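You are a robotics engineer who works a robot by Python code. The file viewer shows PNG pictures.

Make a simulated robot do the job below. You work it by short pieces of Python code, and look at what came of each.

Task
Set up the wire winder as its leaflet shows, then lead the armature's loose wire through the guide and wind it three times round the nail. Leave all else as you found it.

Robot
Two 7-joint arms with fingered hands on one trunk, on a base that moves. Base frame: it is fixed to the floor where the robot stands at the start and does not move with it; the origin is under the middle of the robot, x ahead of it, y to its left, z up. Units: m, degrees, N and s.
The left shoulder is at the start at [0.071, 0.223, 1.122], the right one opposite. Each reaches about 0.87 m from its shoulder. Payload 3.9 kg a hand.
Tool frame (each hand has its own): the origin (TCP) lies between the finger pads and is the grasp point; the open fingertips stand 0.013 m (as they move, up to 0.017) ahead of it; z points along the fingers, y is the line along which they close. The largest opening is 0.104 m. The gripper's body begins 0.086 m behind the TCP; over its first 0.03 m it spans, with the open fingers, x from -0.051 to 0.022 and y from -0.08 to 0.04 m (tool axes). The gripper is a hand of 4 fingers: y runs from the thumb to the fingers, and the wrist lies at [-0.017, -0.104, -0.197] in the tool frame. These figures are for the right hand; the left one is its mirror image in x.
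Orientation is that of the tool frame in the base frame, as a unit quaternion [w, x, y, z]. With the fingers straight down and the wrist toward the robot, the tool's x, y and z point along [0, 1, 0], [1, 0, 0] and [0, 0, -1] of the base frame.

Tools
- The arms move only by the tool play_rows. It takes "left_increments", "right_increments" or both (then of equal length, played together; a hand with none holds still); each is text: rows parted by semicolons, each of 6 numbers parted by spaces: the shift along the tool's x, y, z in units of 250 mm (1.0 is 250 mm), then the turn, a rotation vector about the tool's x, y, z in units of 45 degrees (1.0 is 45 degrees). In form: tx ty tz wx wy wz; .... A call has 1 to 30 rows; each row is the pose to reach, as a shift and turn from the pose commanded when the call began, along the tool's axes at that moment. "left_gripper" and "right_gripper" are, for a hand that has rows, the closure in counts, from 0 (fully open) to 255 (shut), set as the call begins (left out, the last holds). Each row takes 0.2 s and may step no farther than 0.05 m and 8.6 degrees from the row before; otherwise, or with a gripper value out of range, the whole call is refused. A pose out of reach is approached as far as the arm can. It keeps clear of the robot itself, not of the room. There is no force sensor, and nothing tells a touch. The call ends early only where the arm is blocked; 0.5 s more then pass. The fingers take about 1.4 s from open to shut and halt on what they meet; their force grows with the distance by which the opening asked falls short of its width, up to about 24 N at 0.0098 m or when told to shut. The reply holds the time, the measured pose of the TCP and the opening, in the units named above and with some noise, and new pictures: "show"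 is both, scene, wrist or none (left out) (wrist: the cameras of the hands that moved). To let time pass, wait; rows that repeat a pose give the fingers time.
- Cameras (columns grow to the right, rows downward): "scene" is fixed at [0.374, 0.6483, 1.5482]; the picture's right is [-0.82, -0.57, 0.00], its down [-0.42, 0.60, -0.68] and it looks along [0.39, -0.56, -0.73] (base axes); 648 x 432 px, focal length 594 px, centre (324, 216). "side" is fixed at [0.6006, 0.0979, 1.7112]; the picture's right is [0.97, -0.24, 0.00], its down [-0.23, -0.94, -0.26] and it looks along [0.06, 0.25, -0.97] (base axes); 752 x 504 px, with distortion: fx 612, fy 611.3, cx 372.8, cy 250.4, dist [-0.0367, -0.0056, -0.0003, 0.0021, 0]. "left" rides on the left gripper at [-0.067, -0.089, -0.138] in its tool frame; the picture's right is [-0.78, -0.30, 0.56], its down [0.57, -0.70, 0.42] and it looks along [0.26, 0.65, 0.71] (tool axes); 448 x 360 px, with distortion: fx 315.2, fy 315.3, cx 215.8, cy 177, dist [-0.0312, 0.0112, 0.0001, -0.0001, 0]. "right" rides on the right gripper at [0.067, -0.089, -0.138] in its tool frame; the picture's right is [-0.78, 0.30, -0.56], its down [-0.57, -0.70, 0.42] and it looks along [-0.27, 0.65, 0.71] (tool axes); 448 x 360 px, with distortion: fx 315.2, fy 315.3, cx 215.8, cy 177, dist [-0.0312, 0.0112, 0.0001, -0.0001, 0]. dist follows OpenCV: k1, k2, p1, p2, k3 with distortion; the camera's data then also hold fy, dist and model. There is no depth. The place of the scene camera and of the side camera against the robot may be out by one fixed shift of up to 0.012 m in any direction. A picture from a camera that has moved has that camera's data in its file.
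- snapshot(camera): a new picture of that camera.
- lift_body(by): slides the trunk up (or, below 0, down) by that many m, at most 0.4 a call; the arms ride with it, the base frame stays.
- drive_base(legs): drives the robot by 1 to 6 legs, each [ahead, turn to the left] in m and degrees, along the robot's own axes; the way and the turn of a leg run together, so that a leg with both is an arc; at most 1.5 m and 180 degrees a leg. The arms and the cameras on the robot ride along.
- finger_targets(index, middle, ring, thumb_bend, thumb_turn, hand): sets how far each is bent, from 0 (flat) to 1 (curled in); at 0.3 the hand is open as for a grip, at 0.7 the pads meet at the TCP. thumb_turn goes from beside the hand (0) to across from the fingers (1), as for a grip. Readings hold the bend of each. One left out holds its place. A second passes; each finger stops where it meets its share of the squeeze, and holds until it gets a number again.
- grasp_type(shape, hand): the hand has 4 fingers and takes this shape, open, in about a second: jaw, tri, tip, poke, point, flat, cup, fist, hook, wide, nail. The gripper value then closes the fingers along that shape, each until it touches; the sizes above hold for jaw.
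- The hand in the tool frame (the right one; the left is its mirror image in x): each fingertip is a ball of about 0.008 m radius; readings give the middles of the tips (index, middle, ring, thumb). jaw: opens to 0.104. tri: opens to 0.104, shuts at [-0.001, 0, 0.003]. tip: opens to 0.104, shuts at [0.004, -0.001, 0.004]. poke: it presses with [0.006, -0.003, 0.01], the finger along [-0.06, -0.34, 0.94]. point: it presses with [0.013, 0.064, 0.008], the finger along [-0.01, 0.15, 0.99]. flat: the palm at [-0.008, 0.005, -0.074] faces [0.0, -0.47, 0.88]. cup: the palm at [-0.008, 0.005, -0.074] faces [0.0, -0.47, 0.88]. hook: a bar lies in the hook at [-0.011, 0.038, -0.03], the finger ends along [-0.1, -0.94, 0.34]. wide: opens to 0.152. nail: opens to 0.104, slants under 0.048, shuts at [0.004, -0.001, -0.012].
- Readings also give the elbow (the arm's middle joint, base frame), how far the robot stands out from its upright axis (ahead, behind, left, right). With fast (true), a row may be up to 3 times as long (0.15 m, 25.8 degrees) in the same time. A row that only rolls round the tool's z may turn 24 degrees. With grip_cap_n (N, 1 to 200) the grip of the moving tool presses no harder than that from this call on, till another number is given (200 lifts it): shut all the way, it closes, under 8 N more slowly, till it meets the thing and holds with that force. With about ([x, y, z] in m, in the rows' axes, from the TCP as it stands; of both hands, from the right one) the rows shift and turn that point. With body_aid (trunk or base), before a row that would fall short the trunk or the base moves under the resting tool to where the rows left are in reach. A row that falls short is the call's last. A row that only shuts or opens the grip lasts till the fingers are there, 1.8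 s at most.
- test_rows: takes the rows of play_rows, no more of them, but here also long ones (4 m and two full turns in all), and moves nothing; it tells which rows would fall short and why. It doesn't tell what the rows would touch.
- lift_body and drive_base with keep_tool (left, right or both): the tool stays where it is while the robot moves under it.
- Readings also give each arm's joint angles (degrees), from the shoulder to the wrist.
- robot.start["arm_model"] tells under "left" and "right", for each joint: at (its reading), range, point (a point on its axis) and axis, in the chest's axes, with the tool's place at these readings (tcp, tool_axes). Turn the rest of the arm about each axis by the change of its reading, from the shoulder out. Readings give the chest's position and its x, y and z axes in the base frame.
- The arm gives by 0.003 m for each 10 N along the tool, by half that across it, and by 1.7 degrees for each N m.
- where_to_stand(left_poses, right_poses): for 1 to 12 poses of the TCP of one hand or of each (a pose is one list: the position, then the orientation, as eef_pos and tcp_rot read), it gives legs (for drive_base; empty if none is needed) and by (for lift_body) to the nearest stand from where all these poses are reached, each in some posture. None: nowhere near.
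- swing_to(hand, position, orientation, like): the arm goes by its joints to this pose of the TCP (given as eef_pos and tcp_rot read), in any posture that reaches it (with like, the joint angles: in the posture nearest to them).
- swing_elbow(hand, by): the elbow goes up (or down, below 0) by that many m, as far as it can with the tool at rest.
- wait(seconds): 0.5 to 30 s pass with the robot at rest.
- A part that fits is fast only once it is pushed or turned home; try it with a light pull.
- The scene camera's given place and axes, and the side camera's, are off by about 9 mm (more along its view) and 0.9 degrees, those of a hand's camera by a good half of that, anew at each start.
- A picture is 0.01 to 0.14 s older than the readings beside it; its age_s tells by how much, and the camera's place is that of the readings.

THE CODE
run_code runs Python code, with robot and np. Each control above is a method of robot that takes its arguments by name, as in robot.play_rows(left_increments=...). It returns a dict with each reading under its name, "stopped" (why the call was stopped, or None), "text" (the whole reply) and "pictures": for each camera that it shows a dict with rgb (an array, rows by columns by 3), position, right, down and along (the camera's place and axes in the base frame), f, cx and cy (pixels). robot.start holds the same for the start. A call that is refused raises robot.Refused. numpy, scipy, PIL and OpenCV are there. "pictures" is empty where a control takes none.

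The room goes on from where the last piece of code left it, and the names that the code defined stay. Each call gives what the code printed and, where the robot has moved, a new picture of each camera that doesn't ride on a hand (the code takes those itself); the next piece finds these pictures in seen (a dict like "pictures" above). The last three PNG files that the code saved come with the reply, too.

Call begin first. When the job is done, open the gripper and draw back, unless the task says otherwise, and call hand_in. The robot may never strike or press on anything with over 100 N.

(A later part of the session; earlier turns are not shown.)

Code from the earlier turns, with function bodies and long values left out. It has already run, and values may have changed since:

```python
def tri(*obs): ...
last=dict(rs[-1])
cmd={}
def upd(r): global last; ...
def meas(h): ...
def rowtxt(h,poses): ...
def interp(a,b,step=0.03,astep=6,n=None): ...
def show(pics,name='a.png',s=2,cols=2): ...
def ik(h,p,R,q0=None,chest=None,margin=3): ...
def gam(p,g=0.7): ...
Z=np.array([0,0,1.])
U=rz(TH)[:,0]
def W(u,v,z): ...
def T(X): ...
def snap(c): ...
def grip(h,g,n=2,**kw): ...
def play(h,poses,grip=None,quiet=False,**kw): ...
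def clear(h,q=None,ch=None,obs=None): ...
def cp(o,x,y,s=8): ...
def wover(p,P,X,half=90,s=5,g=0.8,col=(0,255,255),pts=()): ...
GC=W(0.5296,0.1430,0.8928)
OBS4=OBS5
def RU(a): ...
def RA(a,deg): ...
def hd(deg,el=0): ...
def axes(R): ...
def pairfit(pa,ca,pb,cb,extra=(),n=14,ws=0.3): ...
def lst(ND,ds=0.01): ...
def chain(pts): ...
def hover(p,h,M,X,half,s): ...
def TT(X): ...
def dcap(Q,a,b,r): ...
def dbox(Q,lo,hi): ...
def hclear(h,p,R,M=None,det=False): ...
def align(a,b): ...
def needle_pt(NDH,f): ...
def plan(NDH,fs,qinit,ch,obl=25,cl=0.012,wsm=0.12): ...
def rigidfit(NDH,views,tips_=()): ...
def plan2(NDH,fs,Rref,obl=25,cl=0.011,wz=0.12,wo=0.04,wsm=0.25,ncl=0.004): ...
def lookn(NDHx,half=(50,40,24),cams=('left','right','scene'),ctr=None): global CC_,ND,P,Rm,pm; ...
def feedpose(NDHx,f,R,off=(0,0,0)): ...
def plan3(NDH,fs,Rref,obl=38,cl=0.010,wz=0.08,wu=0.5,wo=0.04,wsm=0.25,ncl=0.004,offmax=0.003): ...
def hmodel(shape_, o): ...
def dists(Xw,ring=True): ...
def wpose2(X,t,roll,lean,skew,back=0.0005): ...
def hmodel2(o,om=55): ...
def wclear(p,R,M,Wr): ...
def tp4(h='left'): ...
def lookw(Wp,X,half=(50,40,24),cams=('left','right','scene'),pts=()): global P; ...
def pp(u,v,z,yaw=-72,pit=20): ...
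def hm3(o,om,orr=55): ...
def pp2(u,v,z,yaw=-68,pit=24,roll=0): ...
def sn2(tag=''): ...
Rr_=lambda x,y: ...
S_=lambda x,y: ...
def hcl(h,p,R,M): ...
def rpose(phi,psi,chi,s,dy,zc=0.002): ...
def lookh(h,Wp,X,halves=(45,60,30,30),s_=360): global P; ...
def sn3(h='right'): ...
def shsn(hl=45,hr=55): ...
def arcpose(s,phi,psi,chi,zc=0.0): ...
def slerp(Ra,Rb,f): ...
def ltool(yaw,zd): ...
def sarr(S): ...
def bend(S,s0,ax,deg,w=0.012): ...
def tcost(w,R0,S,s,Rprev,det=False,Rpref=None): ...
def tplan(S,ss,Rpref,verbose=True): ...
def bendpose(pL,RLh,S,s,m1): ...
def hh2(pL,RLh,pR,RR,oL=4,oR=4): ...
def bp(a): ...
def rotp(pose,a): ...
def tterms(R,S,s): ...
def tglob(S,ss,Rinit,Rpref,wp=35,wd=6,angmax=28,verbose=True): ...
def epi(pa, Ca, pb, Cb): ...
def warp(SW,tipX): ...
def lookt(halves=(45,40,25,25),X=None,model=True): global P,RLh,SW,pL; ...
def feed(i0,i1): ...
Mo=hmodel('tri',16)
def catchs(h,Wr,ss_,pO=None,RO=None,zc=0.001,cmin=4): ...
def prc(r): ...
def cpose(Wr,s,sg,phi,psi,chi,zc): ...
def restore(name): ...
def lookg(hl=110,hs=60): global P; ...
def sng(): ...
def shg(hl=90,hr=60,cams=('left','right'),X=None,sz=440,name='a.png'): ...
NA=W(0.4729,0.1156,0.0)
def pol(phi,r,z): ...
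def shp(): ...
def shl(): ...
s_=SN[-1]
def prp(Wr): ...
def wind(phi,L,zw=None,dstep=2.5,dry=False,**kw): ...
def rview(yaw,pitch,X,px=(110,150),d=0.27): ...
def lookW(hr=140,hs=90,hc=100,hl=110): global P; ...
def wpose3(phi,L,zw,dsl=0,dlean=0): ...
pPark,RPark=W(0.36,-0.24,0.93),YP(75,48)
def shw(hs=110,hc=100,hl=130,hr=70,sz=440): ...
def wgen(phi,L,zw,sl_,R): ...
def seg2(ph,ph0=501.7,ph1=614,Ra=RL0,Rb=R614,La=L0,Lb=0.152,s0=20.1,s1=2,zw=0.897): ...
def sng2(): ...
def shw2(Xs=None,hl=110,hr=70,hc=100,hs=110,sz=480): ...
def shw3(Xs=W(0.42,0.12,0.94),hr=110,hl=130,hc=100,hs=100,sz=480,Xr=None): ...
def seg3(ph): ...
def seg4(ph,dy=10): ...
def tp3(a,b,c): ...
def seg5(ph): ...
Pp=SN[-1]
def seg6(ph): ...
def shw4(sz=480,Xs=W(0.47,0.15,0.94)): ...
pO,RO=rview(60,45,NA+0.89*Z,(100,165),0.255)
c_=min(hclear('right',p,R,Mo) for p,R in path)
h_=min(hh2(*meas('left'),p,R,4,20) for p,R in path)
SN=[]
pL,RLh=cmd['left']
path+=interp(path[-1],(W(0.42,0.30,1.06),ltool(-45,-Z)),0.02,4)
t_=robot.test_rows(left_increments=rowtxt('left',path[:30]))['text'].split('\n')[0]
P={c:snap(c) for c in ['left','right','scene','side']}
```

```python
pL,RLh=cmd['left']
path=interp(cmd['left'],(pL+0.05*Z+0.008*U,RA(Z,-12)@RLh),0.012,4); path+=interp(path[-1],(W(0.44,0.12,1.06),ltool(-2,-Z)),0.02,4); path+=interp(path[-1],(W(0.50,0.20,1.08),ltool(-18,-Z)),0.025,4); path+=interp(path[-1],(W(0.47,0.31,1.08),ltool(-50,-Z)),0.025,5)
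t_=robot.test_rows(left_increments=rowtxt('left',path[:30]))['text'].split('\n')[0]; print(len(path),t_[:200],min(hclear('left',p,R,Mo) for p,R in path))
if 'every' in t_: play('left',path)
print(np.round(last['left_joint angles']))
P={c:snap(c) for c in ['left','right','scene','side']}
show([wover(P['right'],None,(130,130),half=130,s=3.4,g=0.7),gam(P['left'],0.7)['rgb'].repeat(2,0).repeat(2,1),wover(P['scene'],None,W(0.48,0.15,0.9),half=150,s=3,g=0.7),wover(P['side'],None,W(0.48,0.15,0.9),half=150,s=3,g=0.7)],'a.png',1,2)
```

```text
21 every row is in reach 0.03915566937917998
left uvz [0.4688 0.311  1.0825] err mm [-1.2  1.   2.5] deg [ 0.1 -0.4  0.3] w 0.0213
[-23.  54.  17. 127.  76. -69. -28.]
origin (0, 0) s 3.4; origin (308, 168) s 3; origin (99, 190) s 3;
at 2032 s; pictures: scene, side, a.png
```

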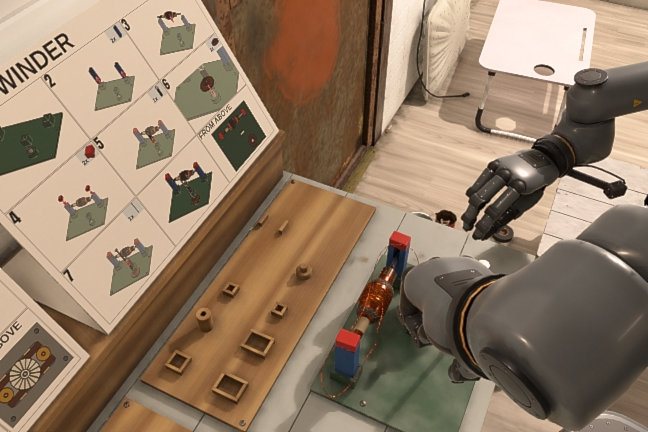

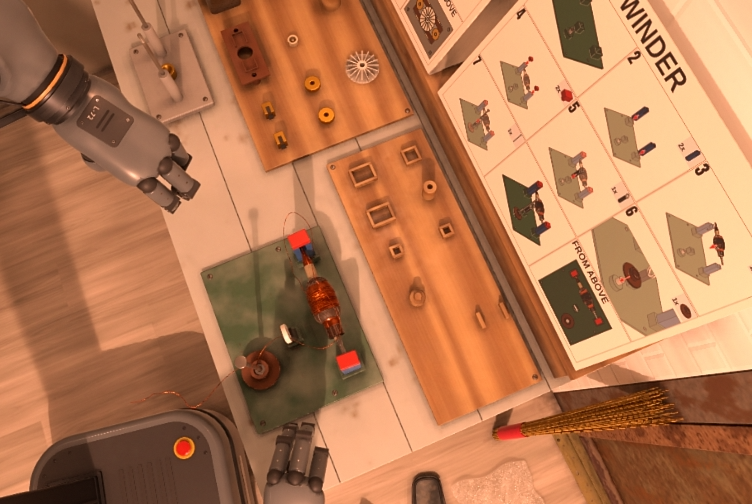

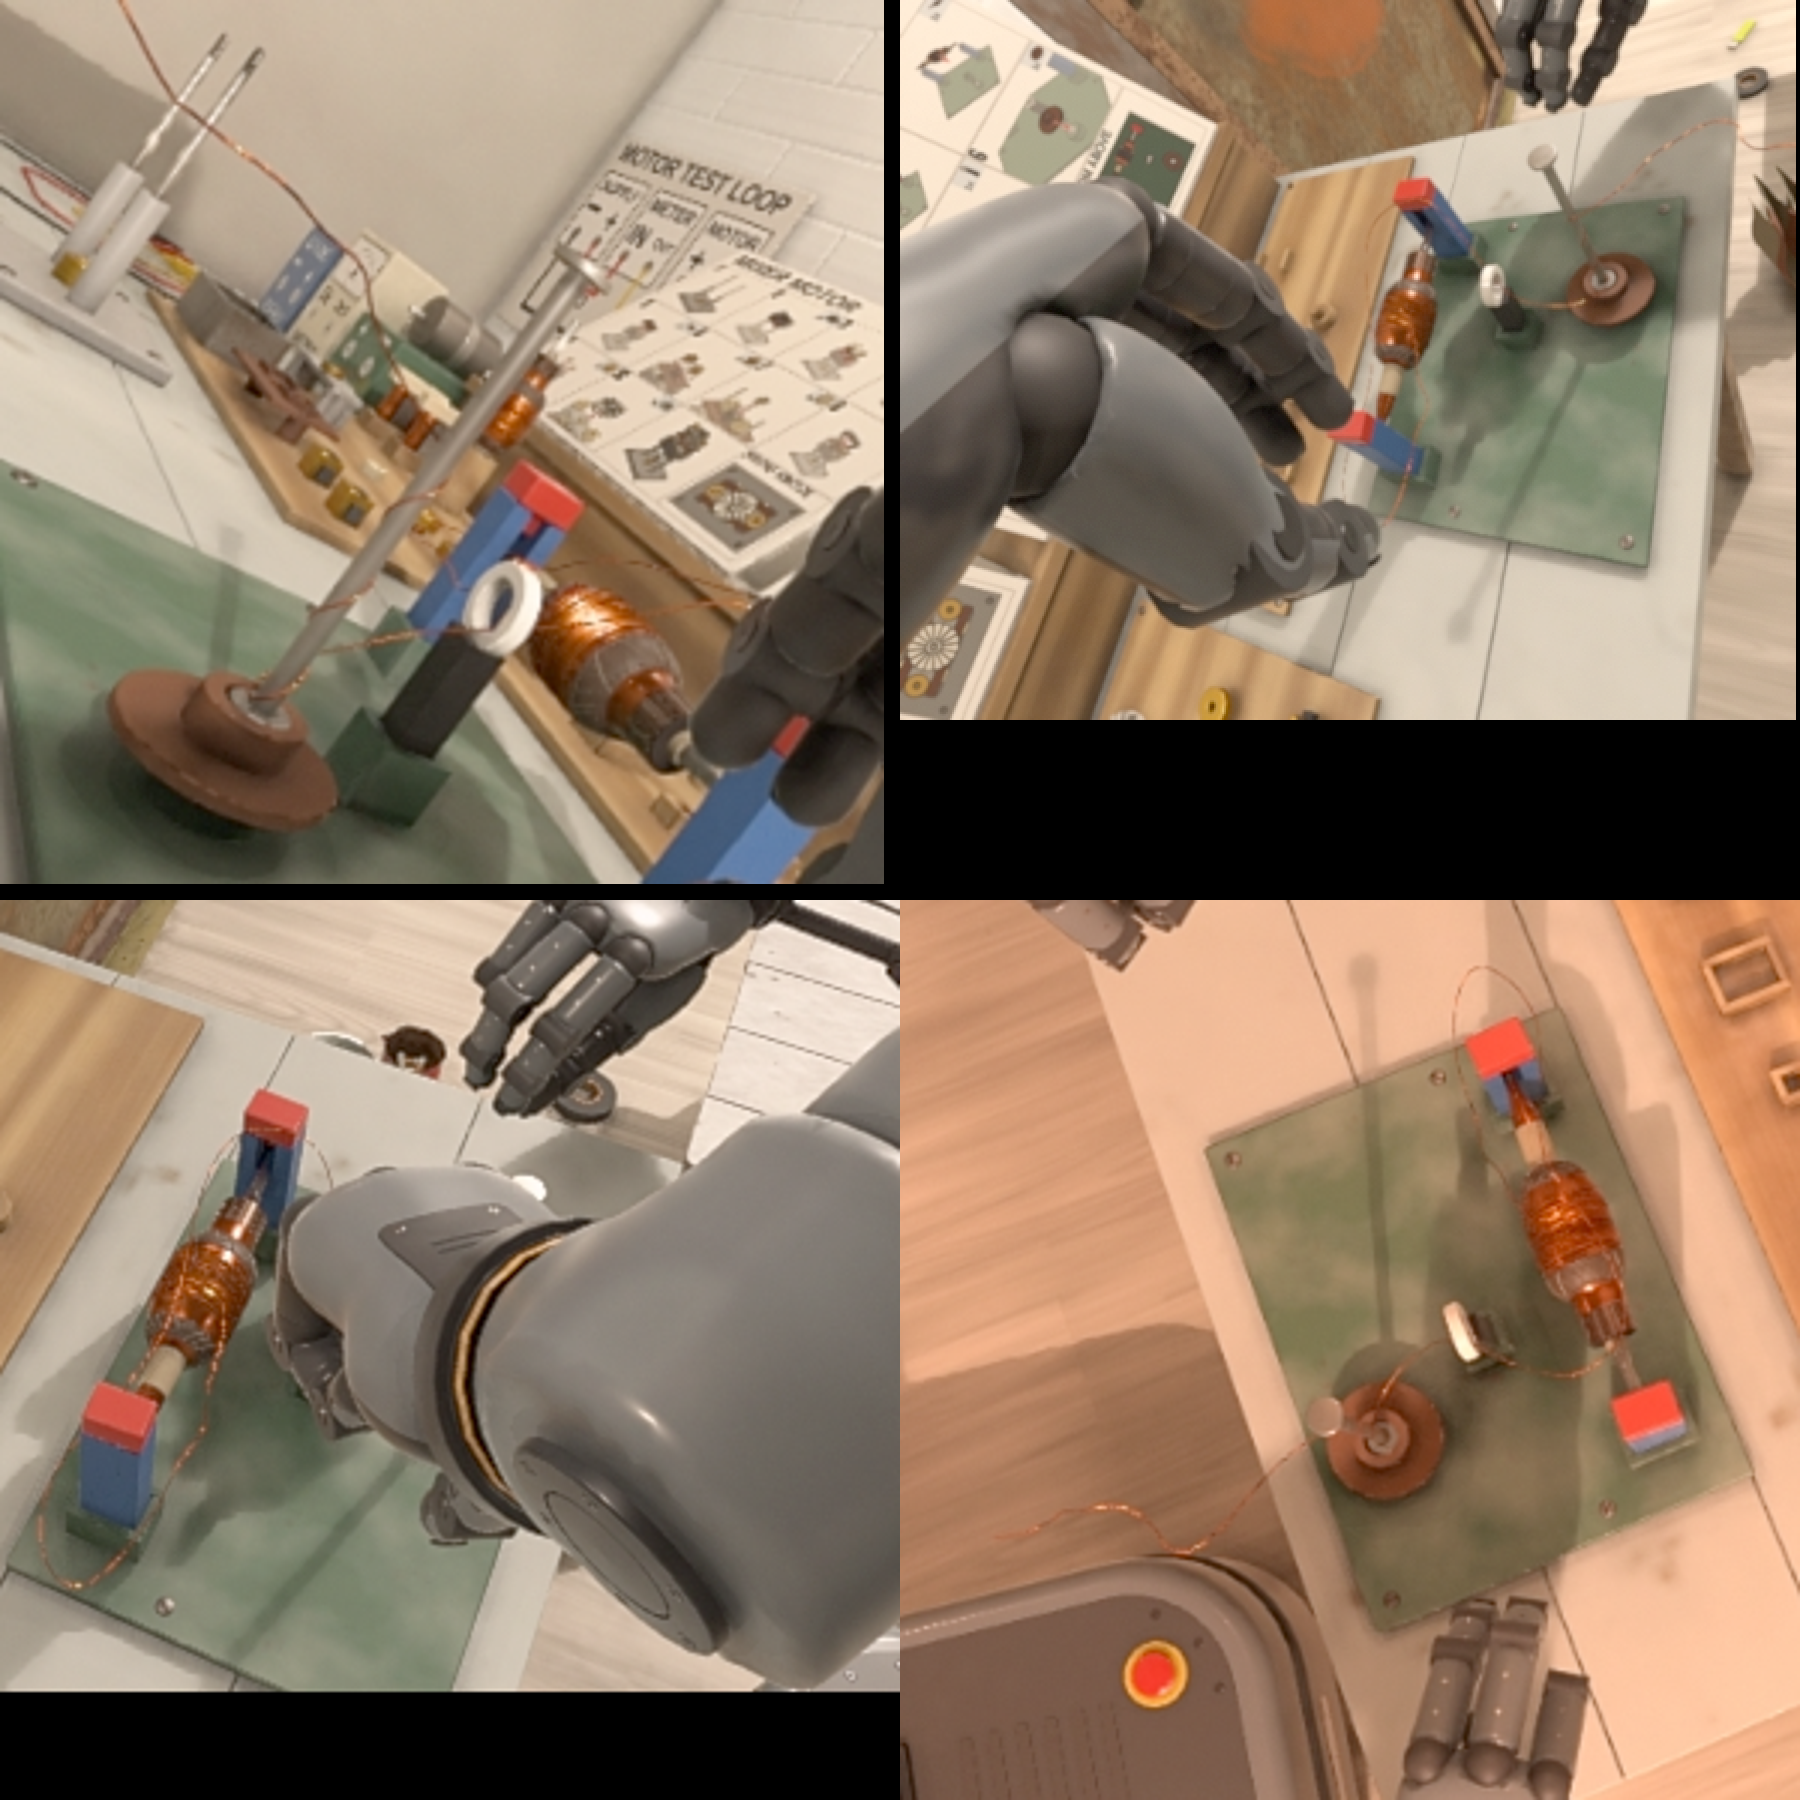

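```python
Pw=P
path=interp(cmd['right'],(W(0.47,-0.10,0.95),cmd['right'][1]),0.025,5); path+=interp(path[-1],(pPark+0.03*Z,RPark),0.025,5)
t_=robot.test_rows(right_increments=rowtxt('right',path))['text'].split('\n')[0]; print(t_[:150],min(hclear('right',p,R,Mo) for p,R in path))
if 'every' in t_: play('right',path)
# left: out to the robot's left, off the bench
for tgt,yaw in ((W(0.30,0.46,1.08),-60),(W(0.33,0.44,1.08),-70),(W(0.36,0.42,1.10),-70)):
    path=interp(cmd['left'],(tgt,ltool(yaw,-Z)),0.025,5)
    t_=robot.test_rows(left_increments=rowtxt('left',path))['text'].split('\n')[0]; q=np.array(last['left_joint angles']); cm=9
    for p,R in path: q,e=ik('left',p,R,q); cm=min(cm,clear('left',q,obs=OBS4))
    print(T(tgt),t_[:150],round(cm,3),q.round())
    if 'every' in t_ and cm>0.05: play('left',path); break
upd(robot.wait(seconds=5))
P={c:snap(c) for c in ['left','right','scene','side']}
S0=robot.start['pictures']; print(S0.keys())
show([S0['scene'],P['scene'],S0['side'],P['side']],'a.png',1.3,2)
```

```text
every row is in reach 0.07326657655103835
right uvz [ 0.3611 -0.2374  0.9606] err mm [1.1 2.6 0.6] deg [0.1 0.3 0.1] w 0.0194
[0.3  0.46 1.08] every row is in reach 0.216 [-48.  41.  48. 123.  98. -87. -68.]
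left uvz [0.2972 0.4596 1.0819] err mm [-2.8 -0.4  1.9] deg [ 0.1 -0.5  0.5] w 0.0216
dict_keys(['scene', 'right', 'left', 'side'])
at 2042 s; pictures: scene, side, a.png
```

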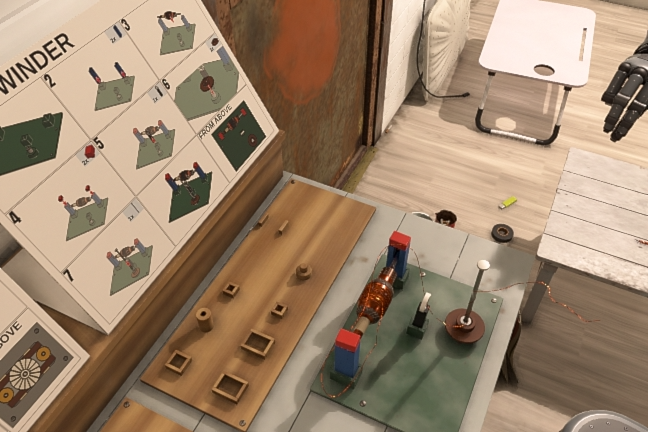

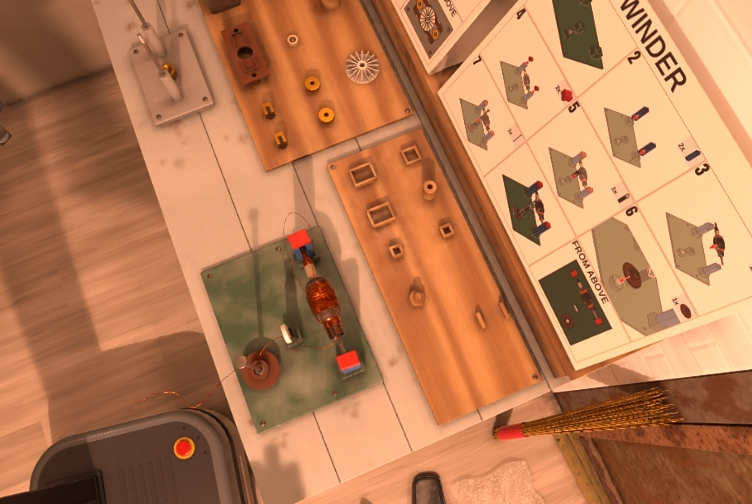

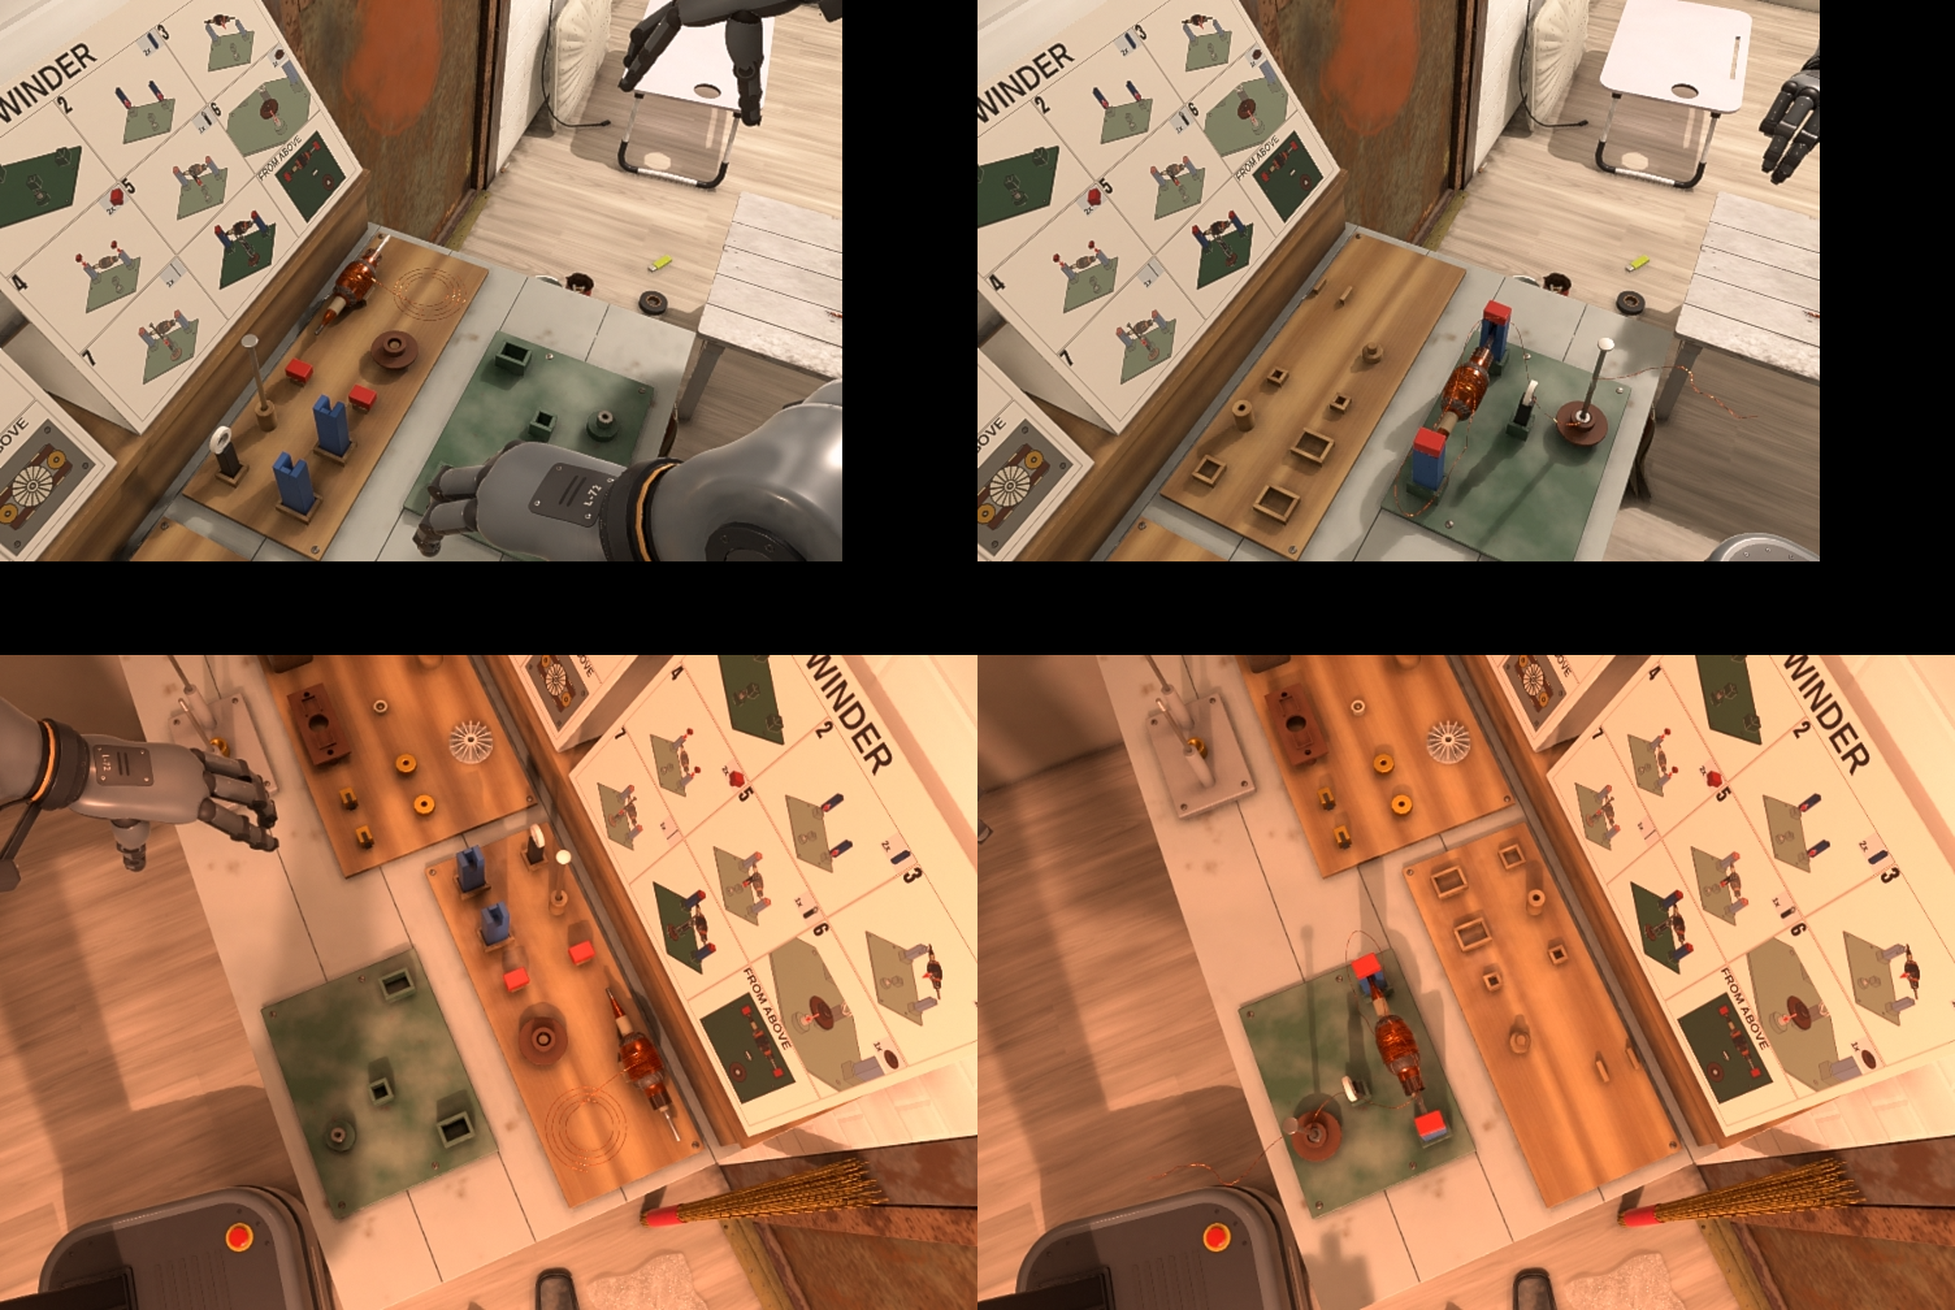

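```python
grip('left',60,3); grip('right',60,3)
upd(robot.wait(seconds=3))
P={c:snap(c) for c in ['left','right','scene','side']}
pts=[NA+0.974*Z,GC,W(0.590,0.2486,0.921),W(0.590,0.0744,0.921),NA+0.851*Z]
show([wover(P['scene'],None,W(0.53,0.15,0.9),half=100,s=4.5,g=0.7,pts=pts),wover(P['side'],None,W(0.53,0.15,0.9),half=100,s=4.5,g=0.7,pts=pts),wover(Pw['right'],None,(135,150),half=90,s=5,g=0.7,pts=pts),wover(P['side'],None,(560,270),half=75,s=6,g=1.2)],'a.png',1,2)
print(T(meas('left')[0]),T(meas('right')[0]),last['left_grip_width'],last['right_grip_width'])
```

```text
origin (321, 203) s 4.5; origin (184, 225) s 4.5; origin (45, 60) s 5; origin (485, 195) s 6; [0.2972 0.4594 1.082 ] [ 0.3613 -0.2371  0.9606] 0.0822 0.0801
at 2048 s; pictures: scene, side, a.png
```

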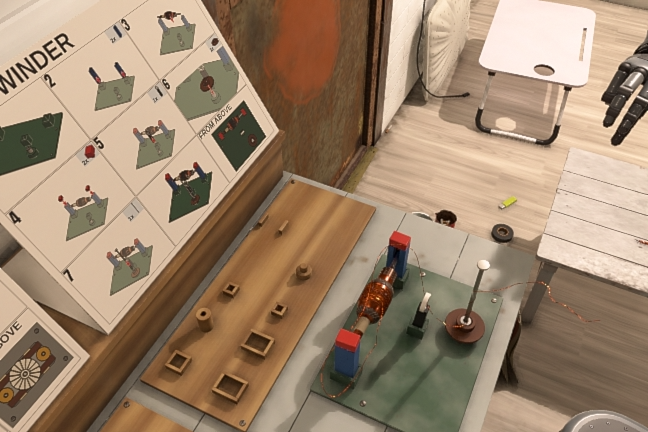

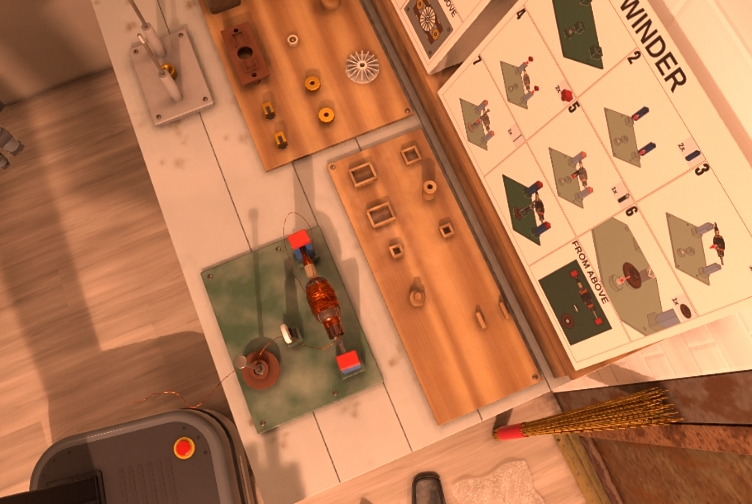

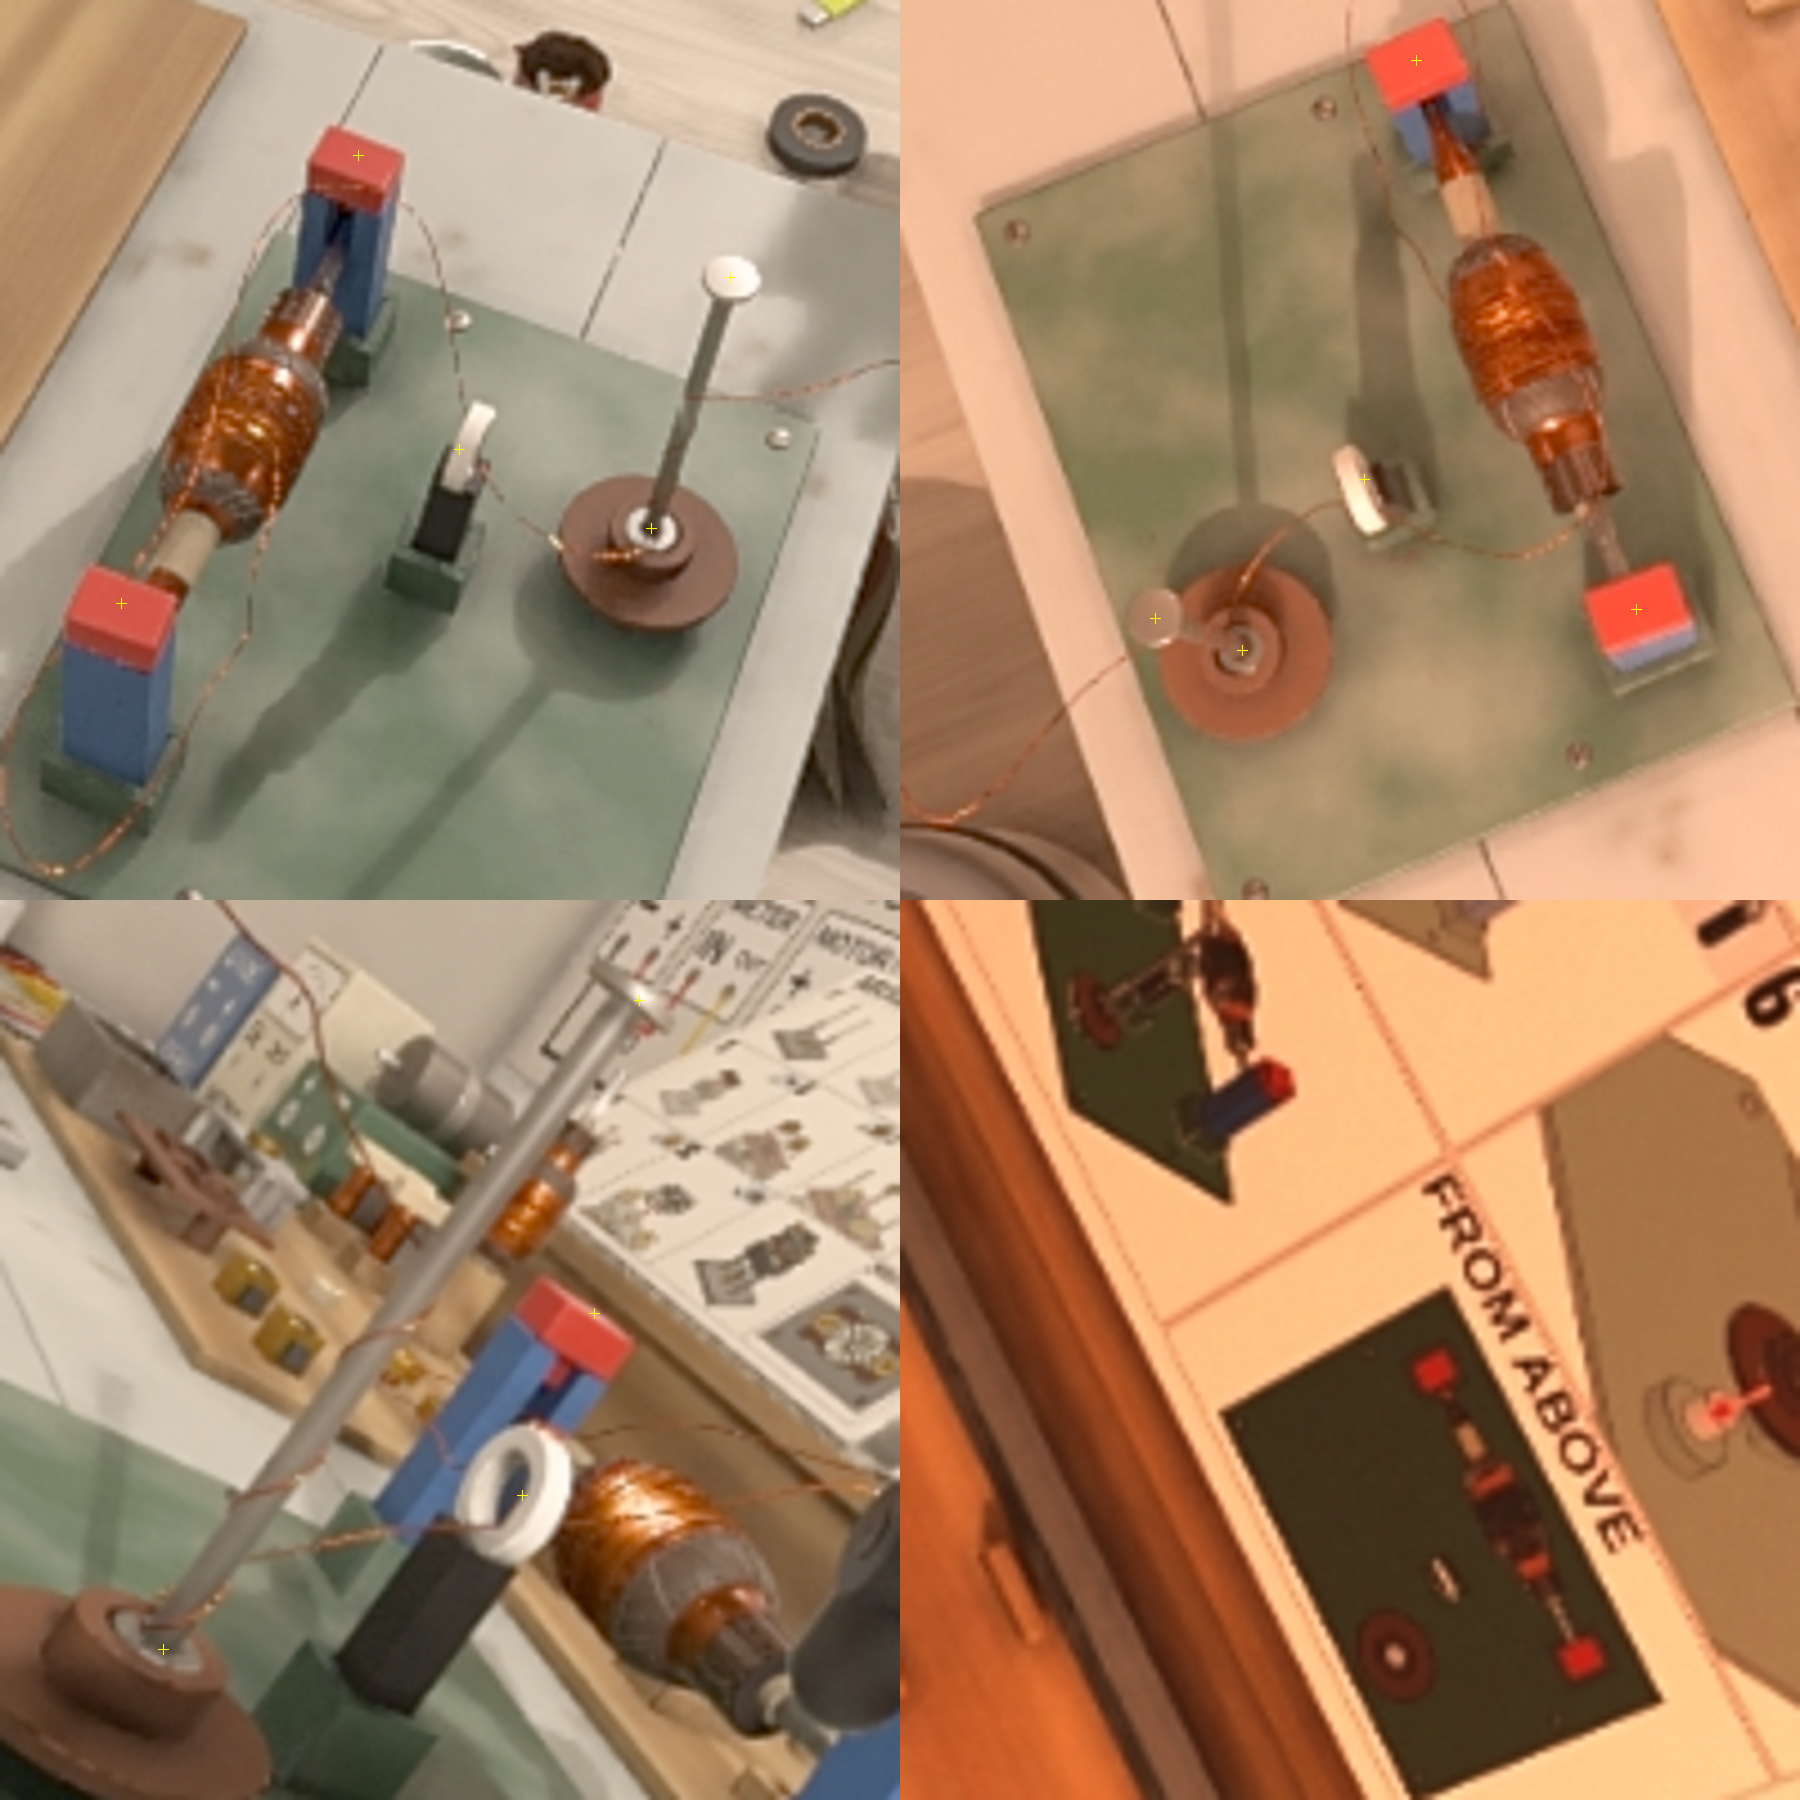

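```python
ims=[]
for p_ in (P['scene'],P['side'],Pw['right'],Pw['left']):
    ims.append(wover(p_,None,GC-0.02*Z,half=32 if p_ is not Pw['right'] else 50,s=14 if p_ is not Pw['right'] else 8.96,g=0.7,pts=[GC,GC-0.05*Z]))
show(ims,'a.png',1,2)
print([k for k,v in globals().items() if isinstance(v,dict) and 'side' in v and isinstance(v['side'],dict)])
```

```text
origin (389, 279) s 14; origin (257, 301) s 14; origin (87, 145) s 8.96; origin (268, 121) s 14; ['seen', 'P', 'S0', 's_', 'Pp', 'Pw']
at 2048 s; pictures: a.png
```

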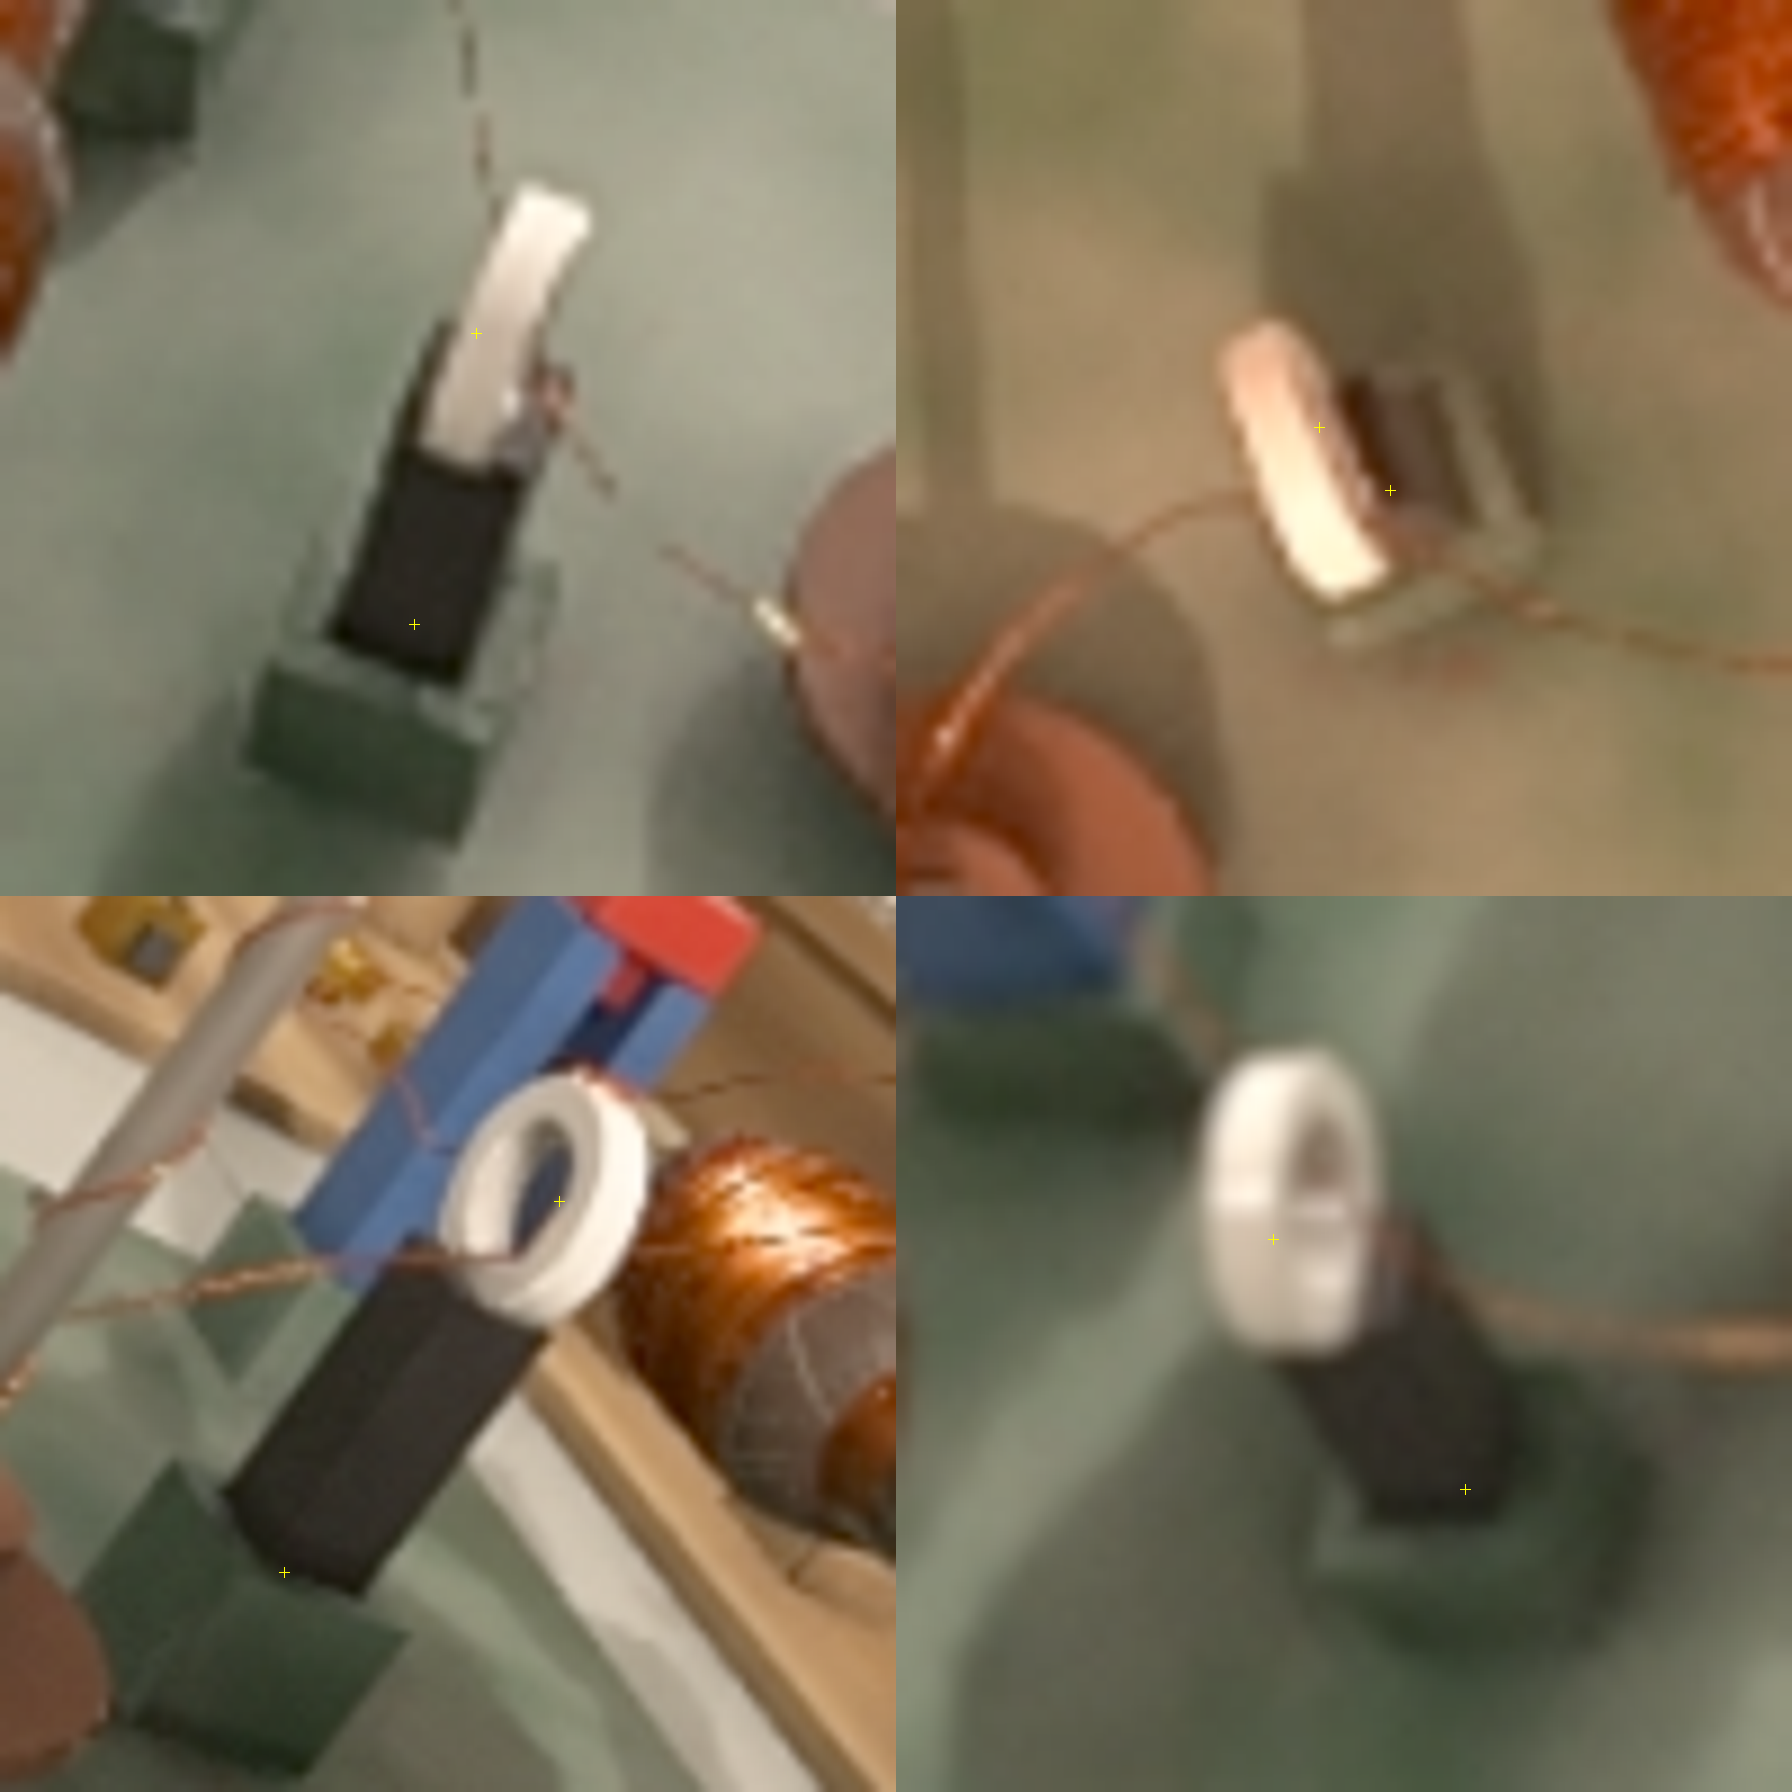

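```python
t_=tri((P['scene'],cp((389,279),507,327,14)),(P['side'],cp((257,301),1305-896,460,14)),(Pw['right'],cp((87,145),547,1198-896,8.96)),(Pw['left'],cp((268,121),1292-896,1203-896,14)))
print(T(t_[0]),t_[1],'shift mm',np.round(T(t_[0]-GC)*1000,1))
show([wover(p_[c],None,GC-0.02*Z,half=32,s=10,g=0.7,pts=[GC]) for c in ('scene','side') for p_ in (s_,Pp,P)],'a.png',1,3)
```

```text
[0.5273 0.1407 0.8933] [0.4, 0.1, 0.9, 1.0] shift mm [-2.3 -2.3  0.5]
origin (389, 279) s 10; origin (389, 279) s 10; origin (389, 279) s 10; origin (257, 301) s 10; origin (257, 301) s 10; origin (257, 301) s 10;
at 2048 s; pictures: a.png
```

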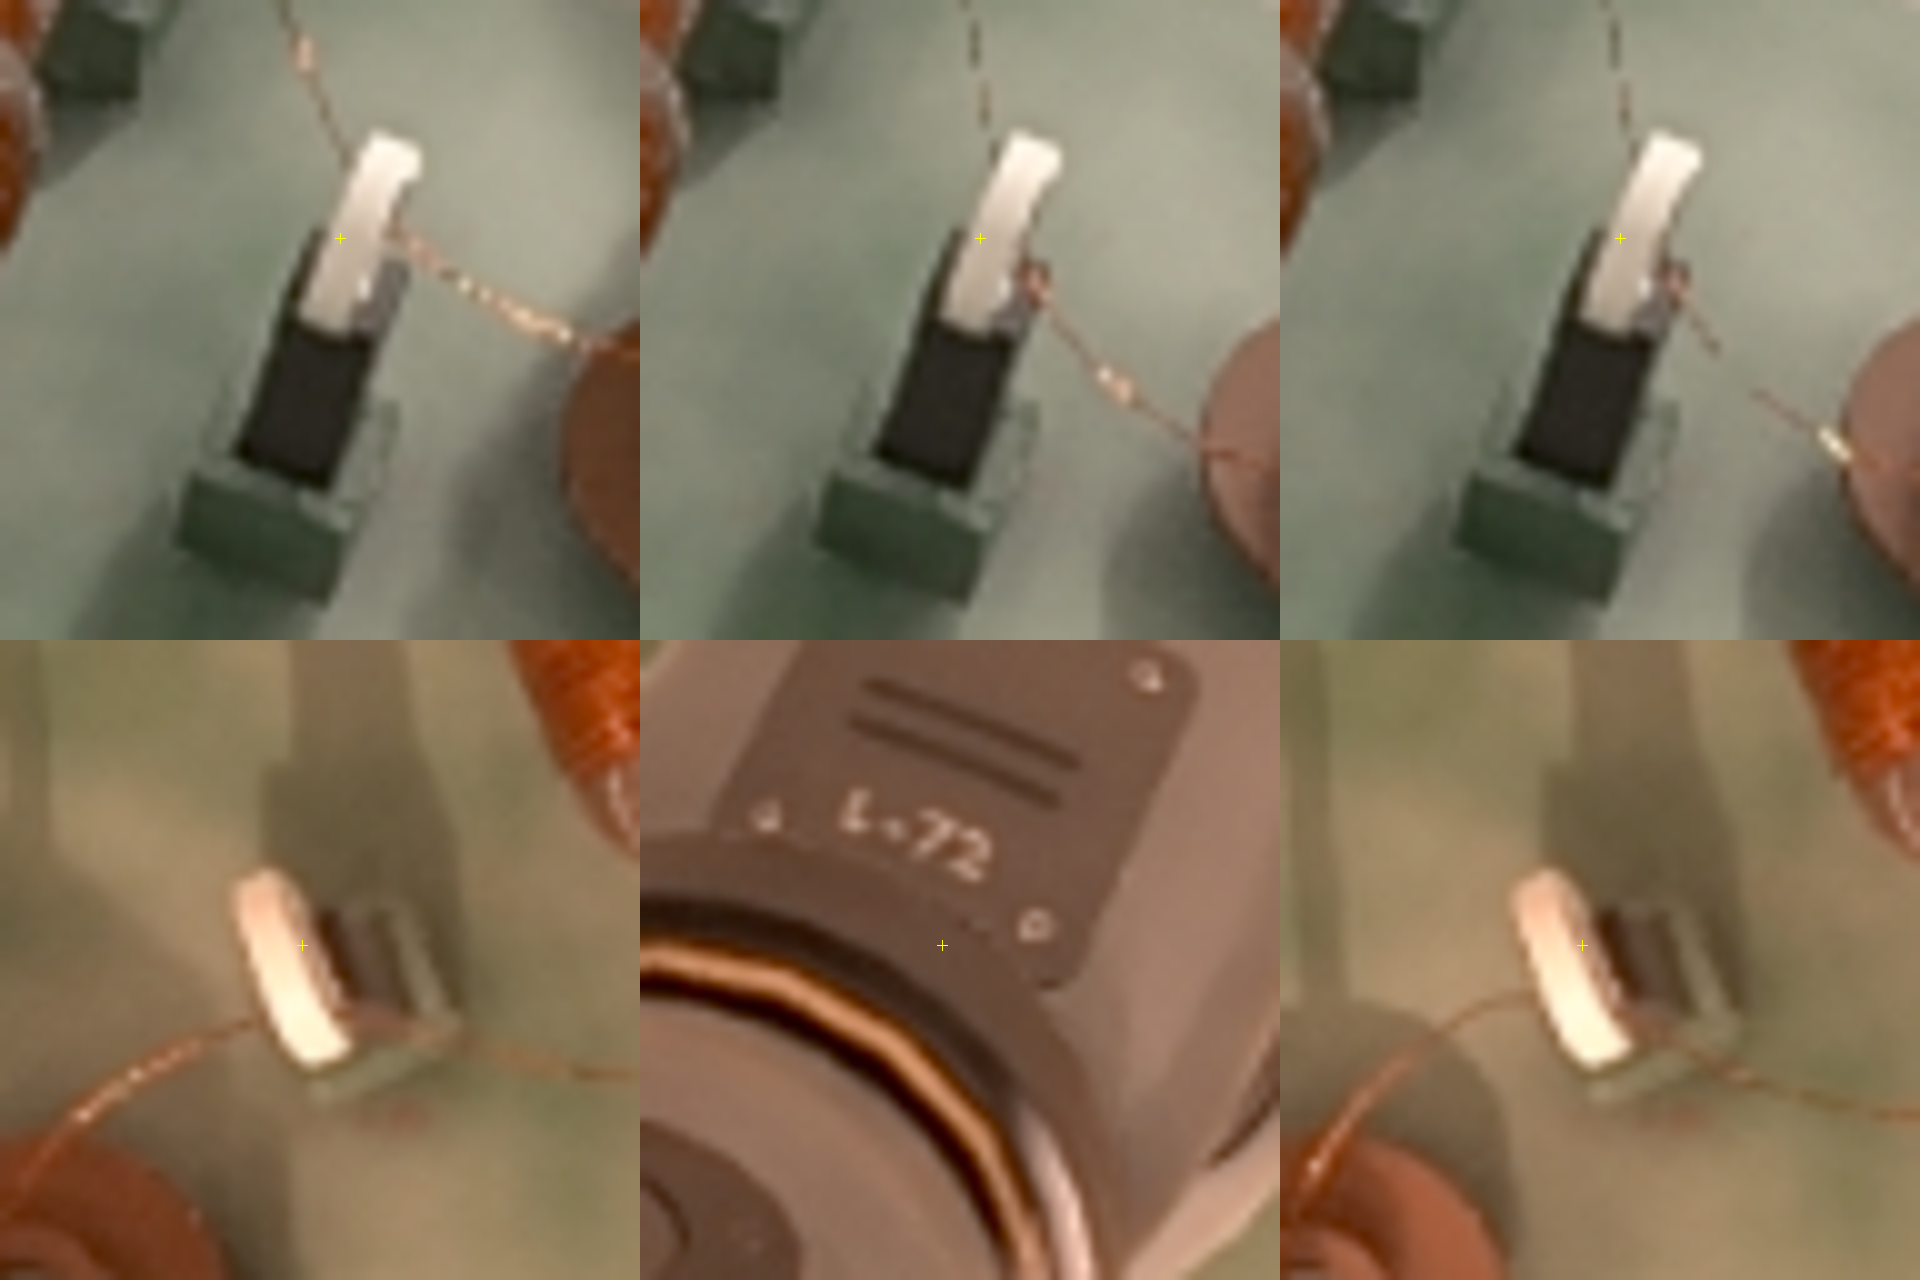

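Request:
hand_in()

```text
Handed in.
```

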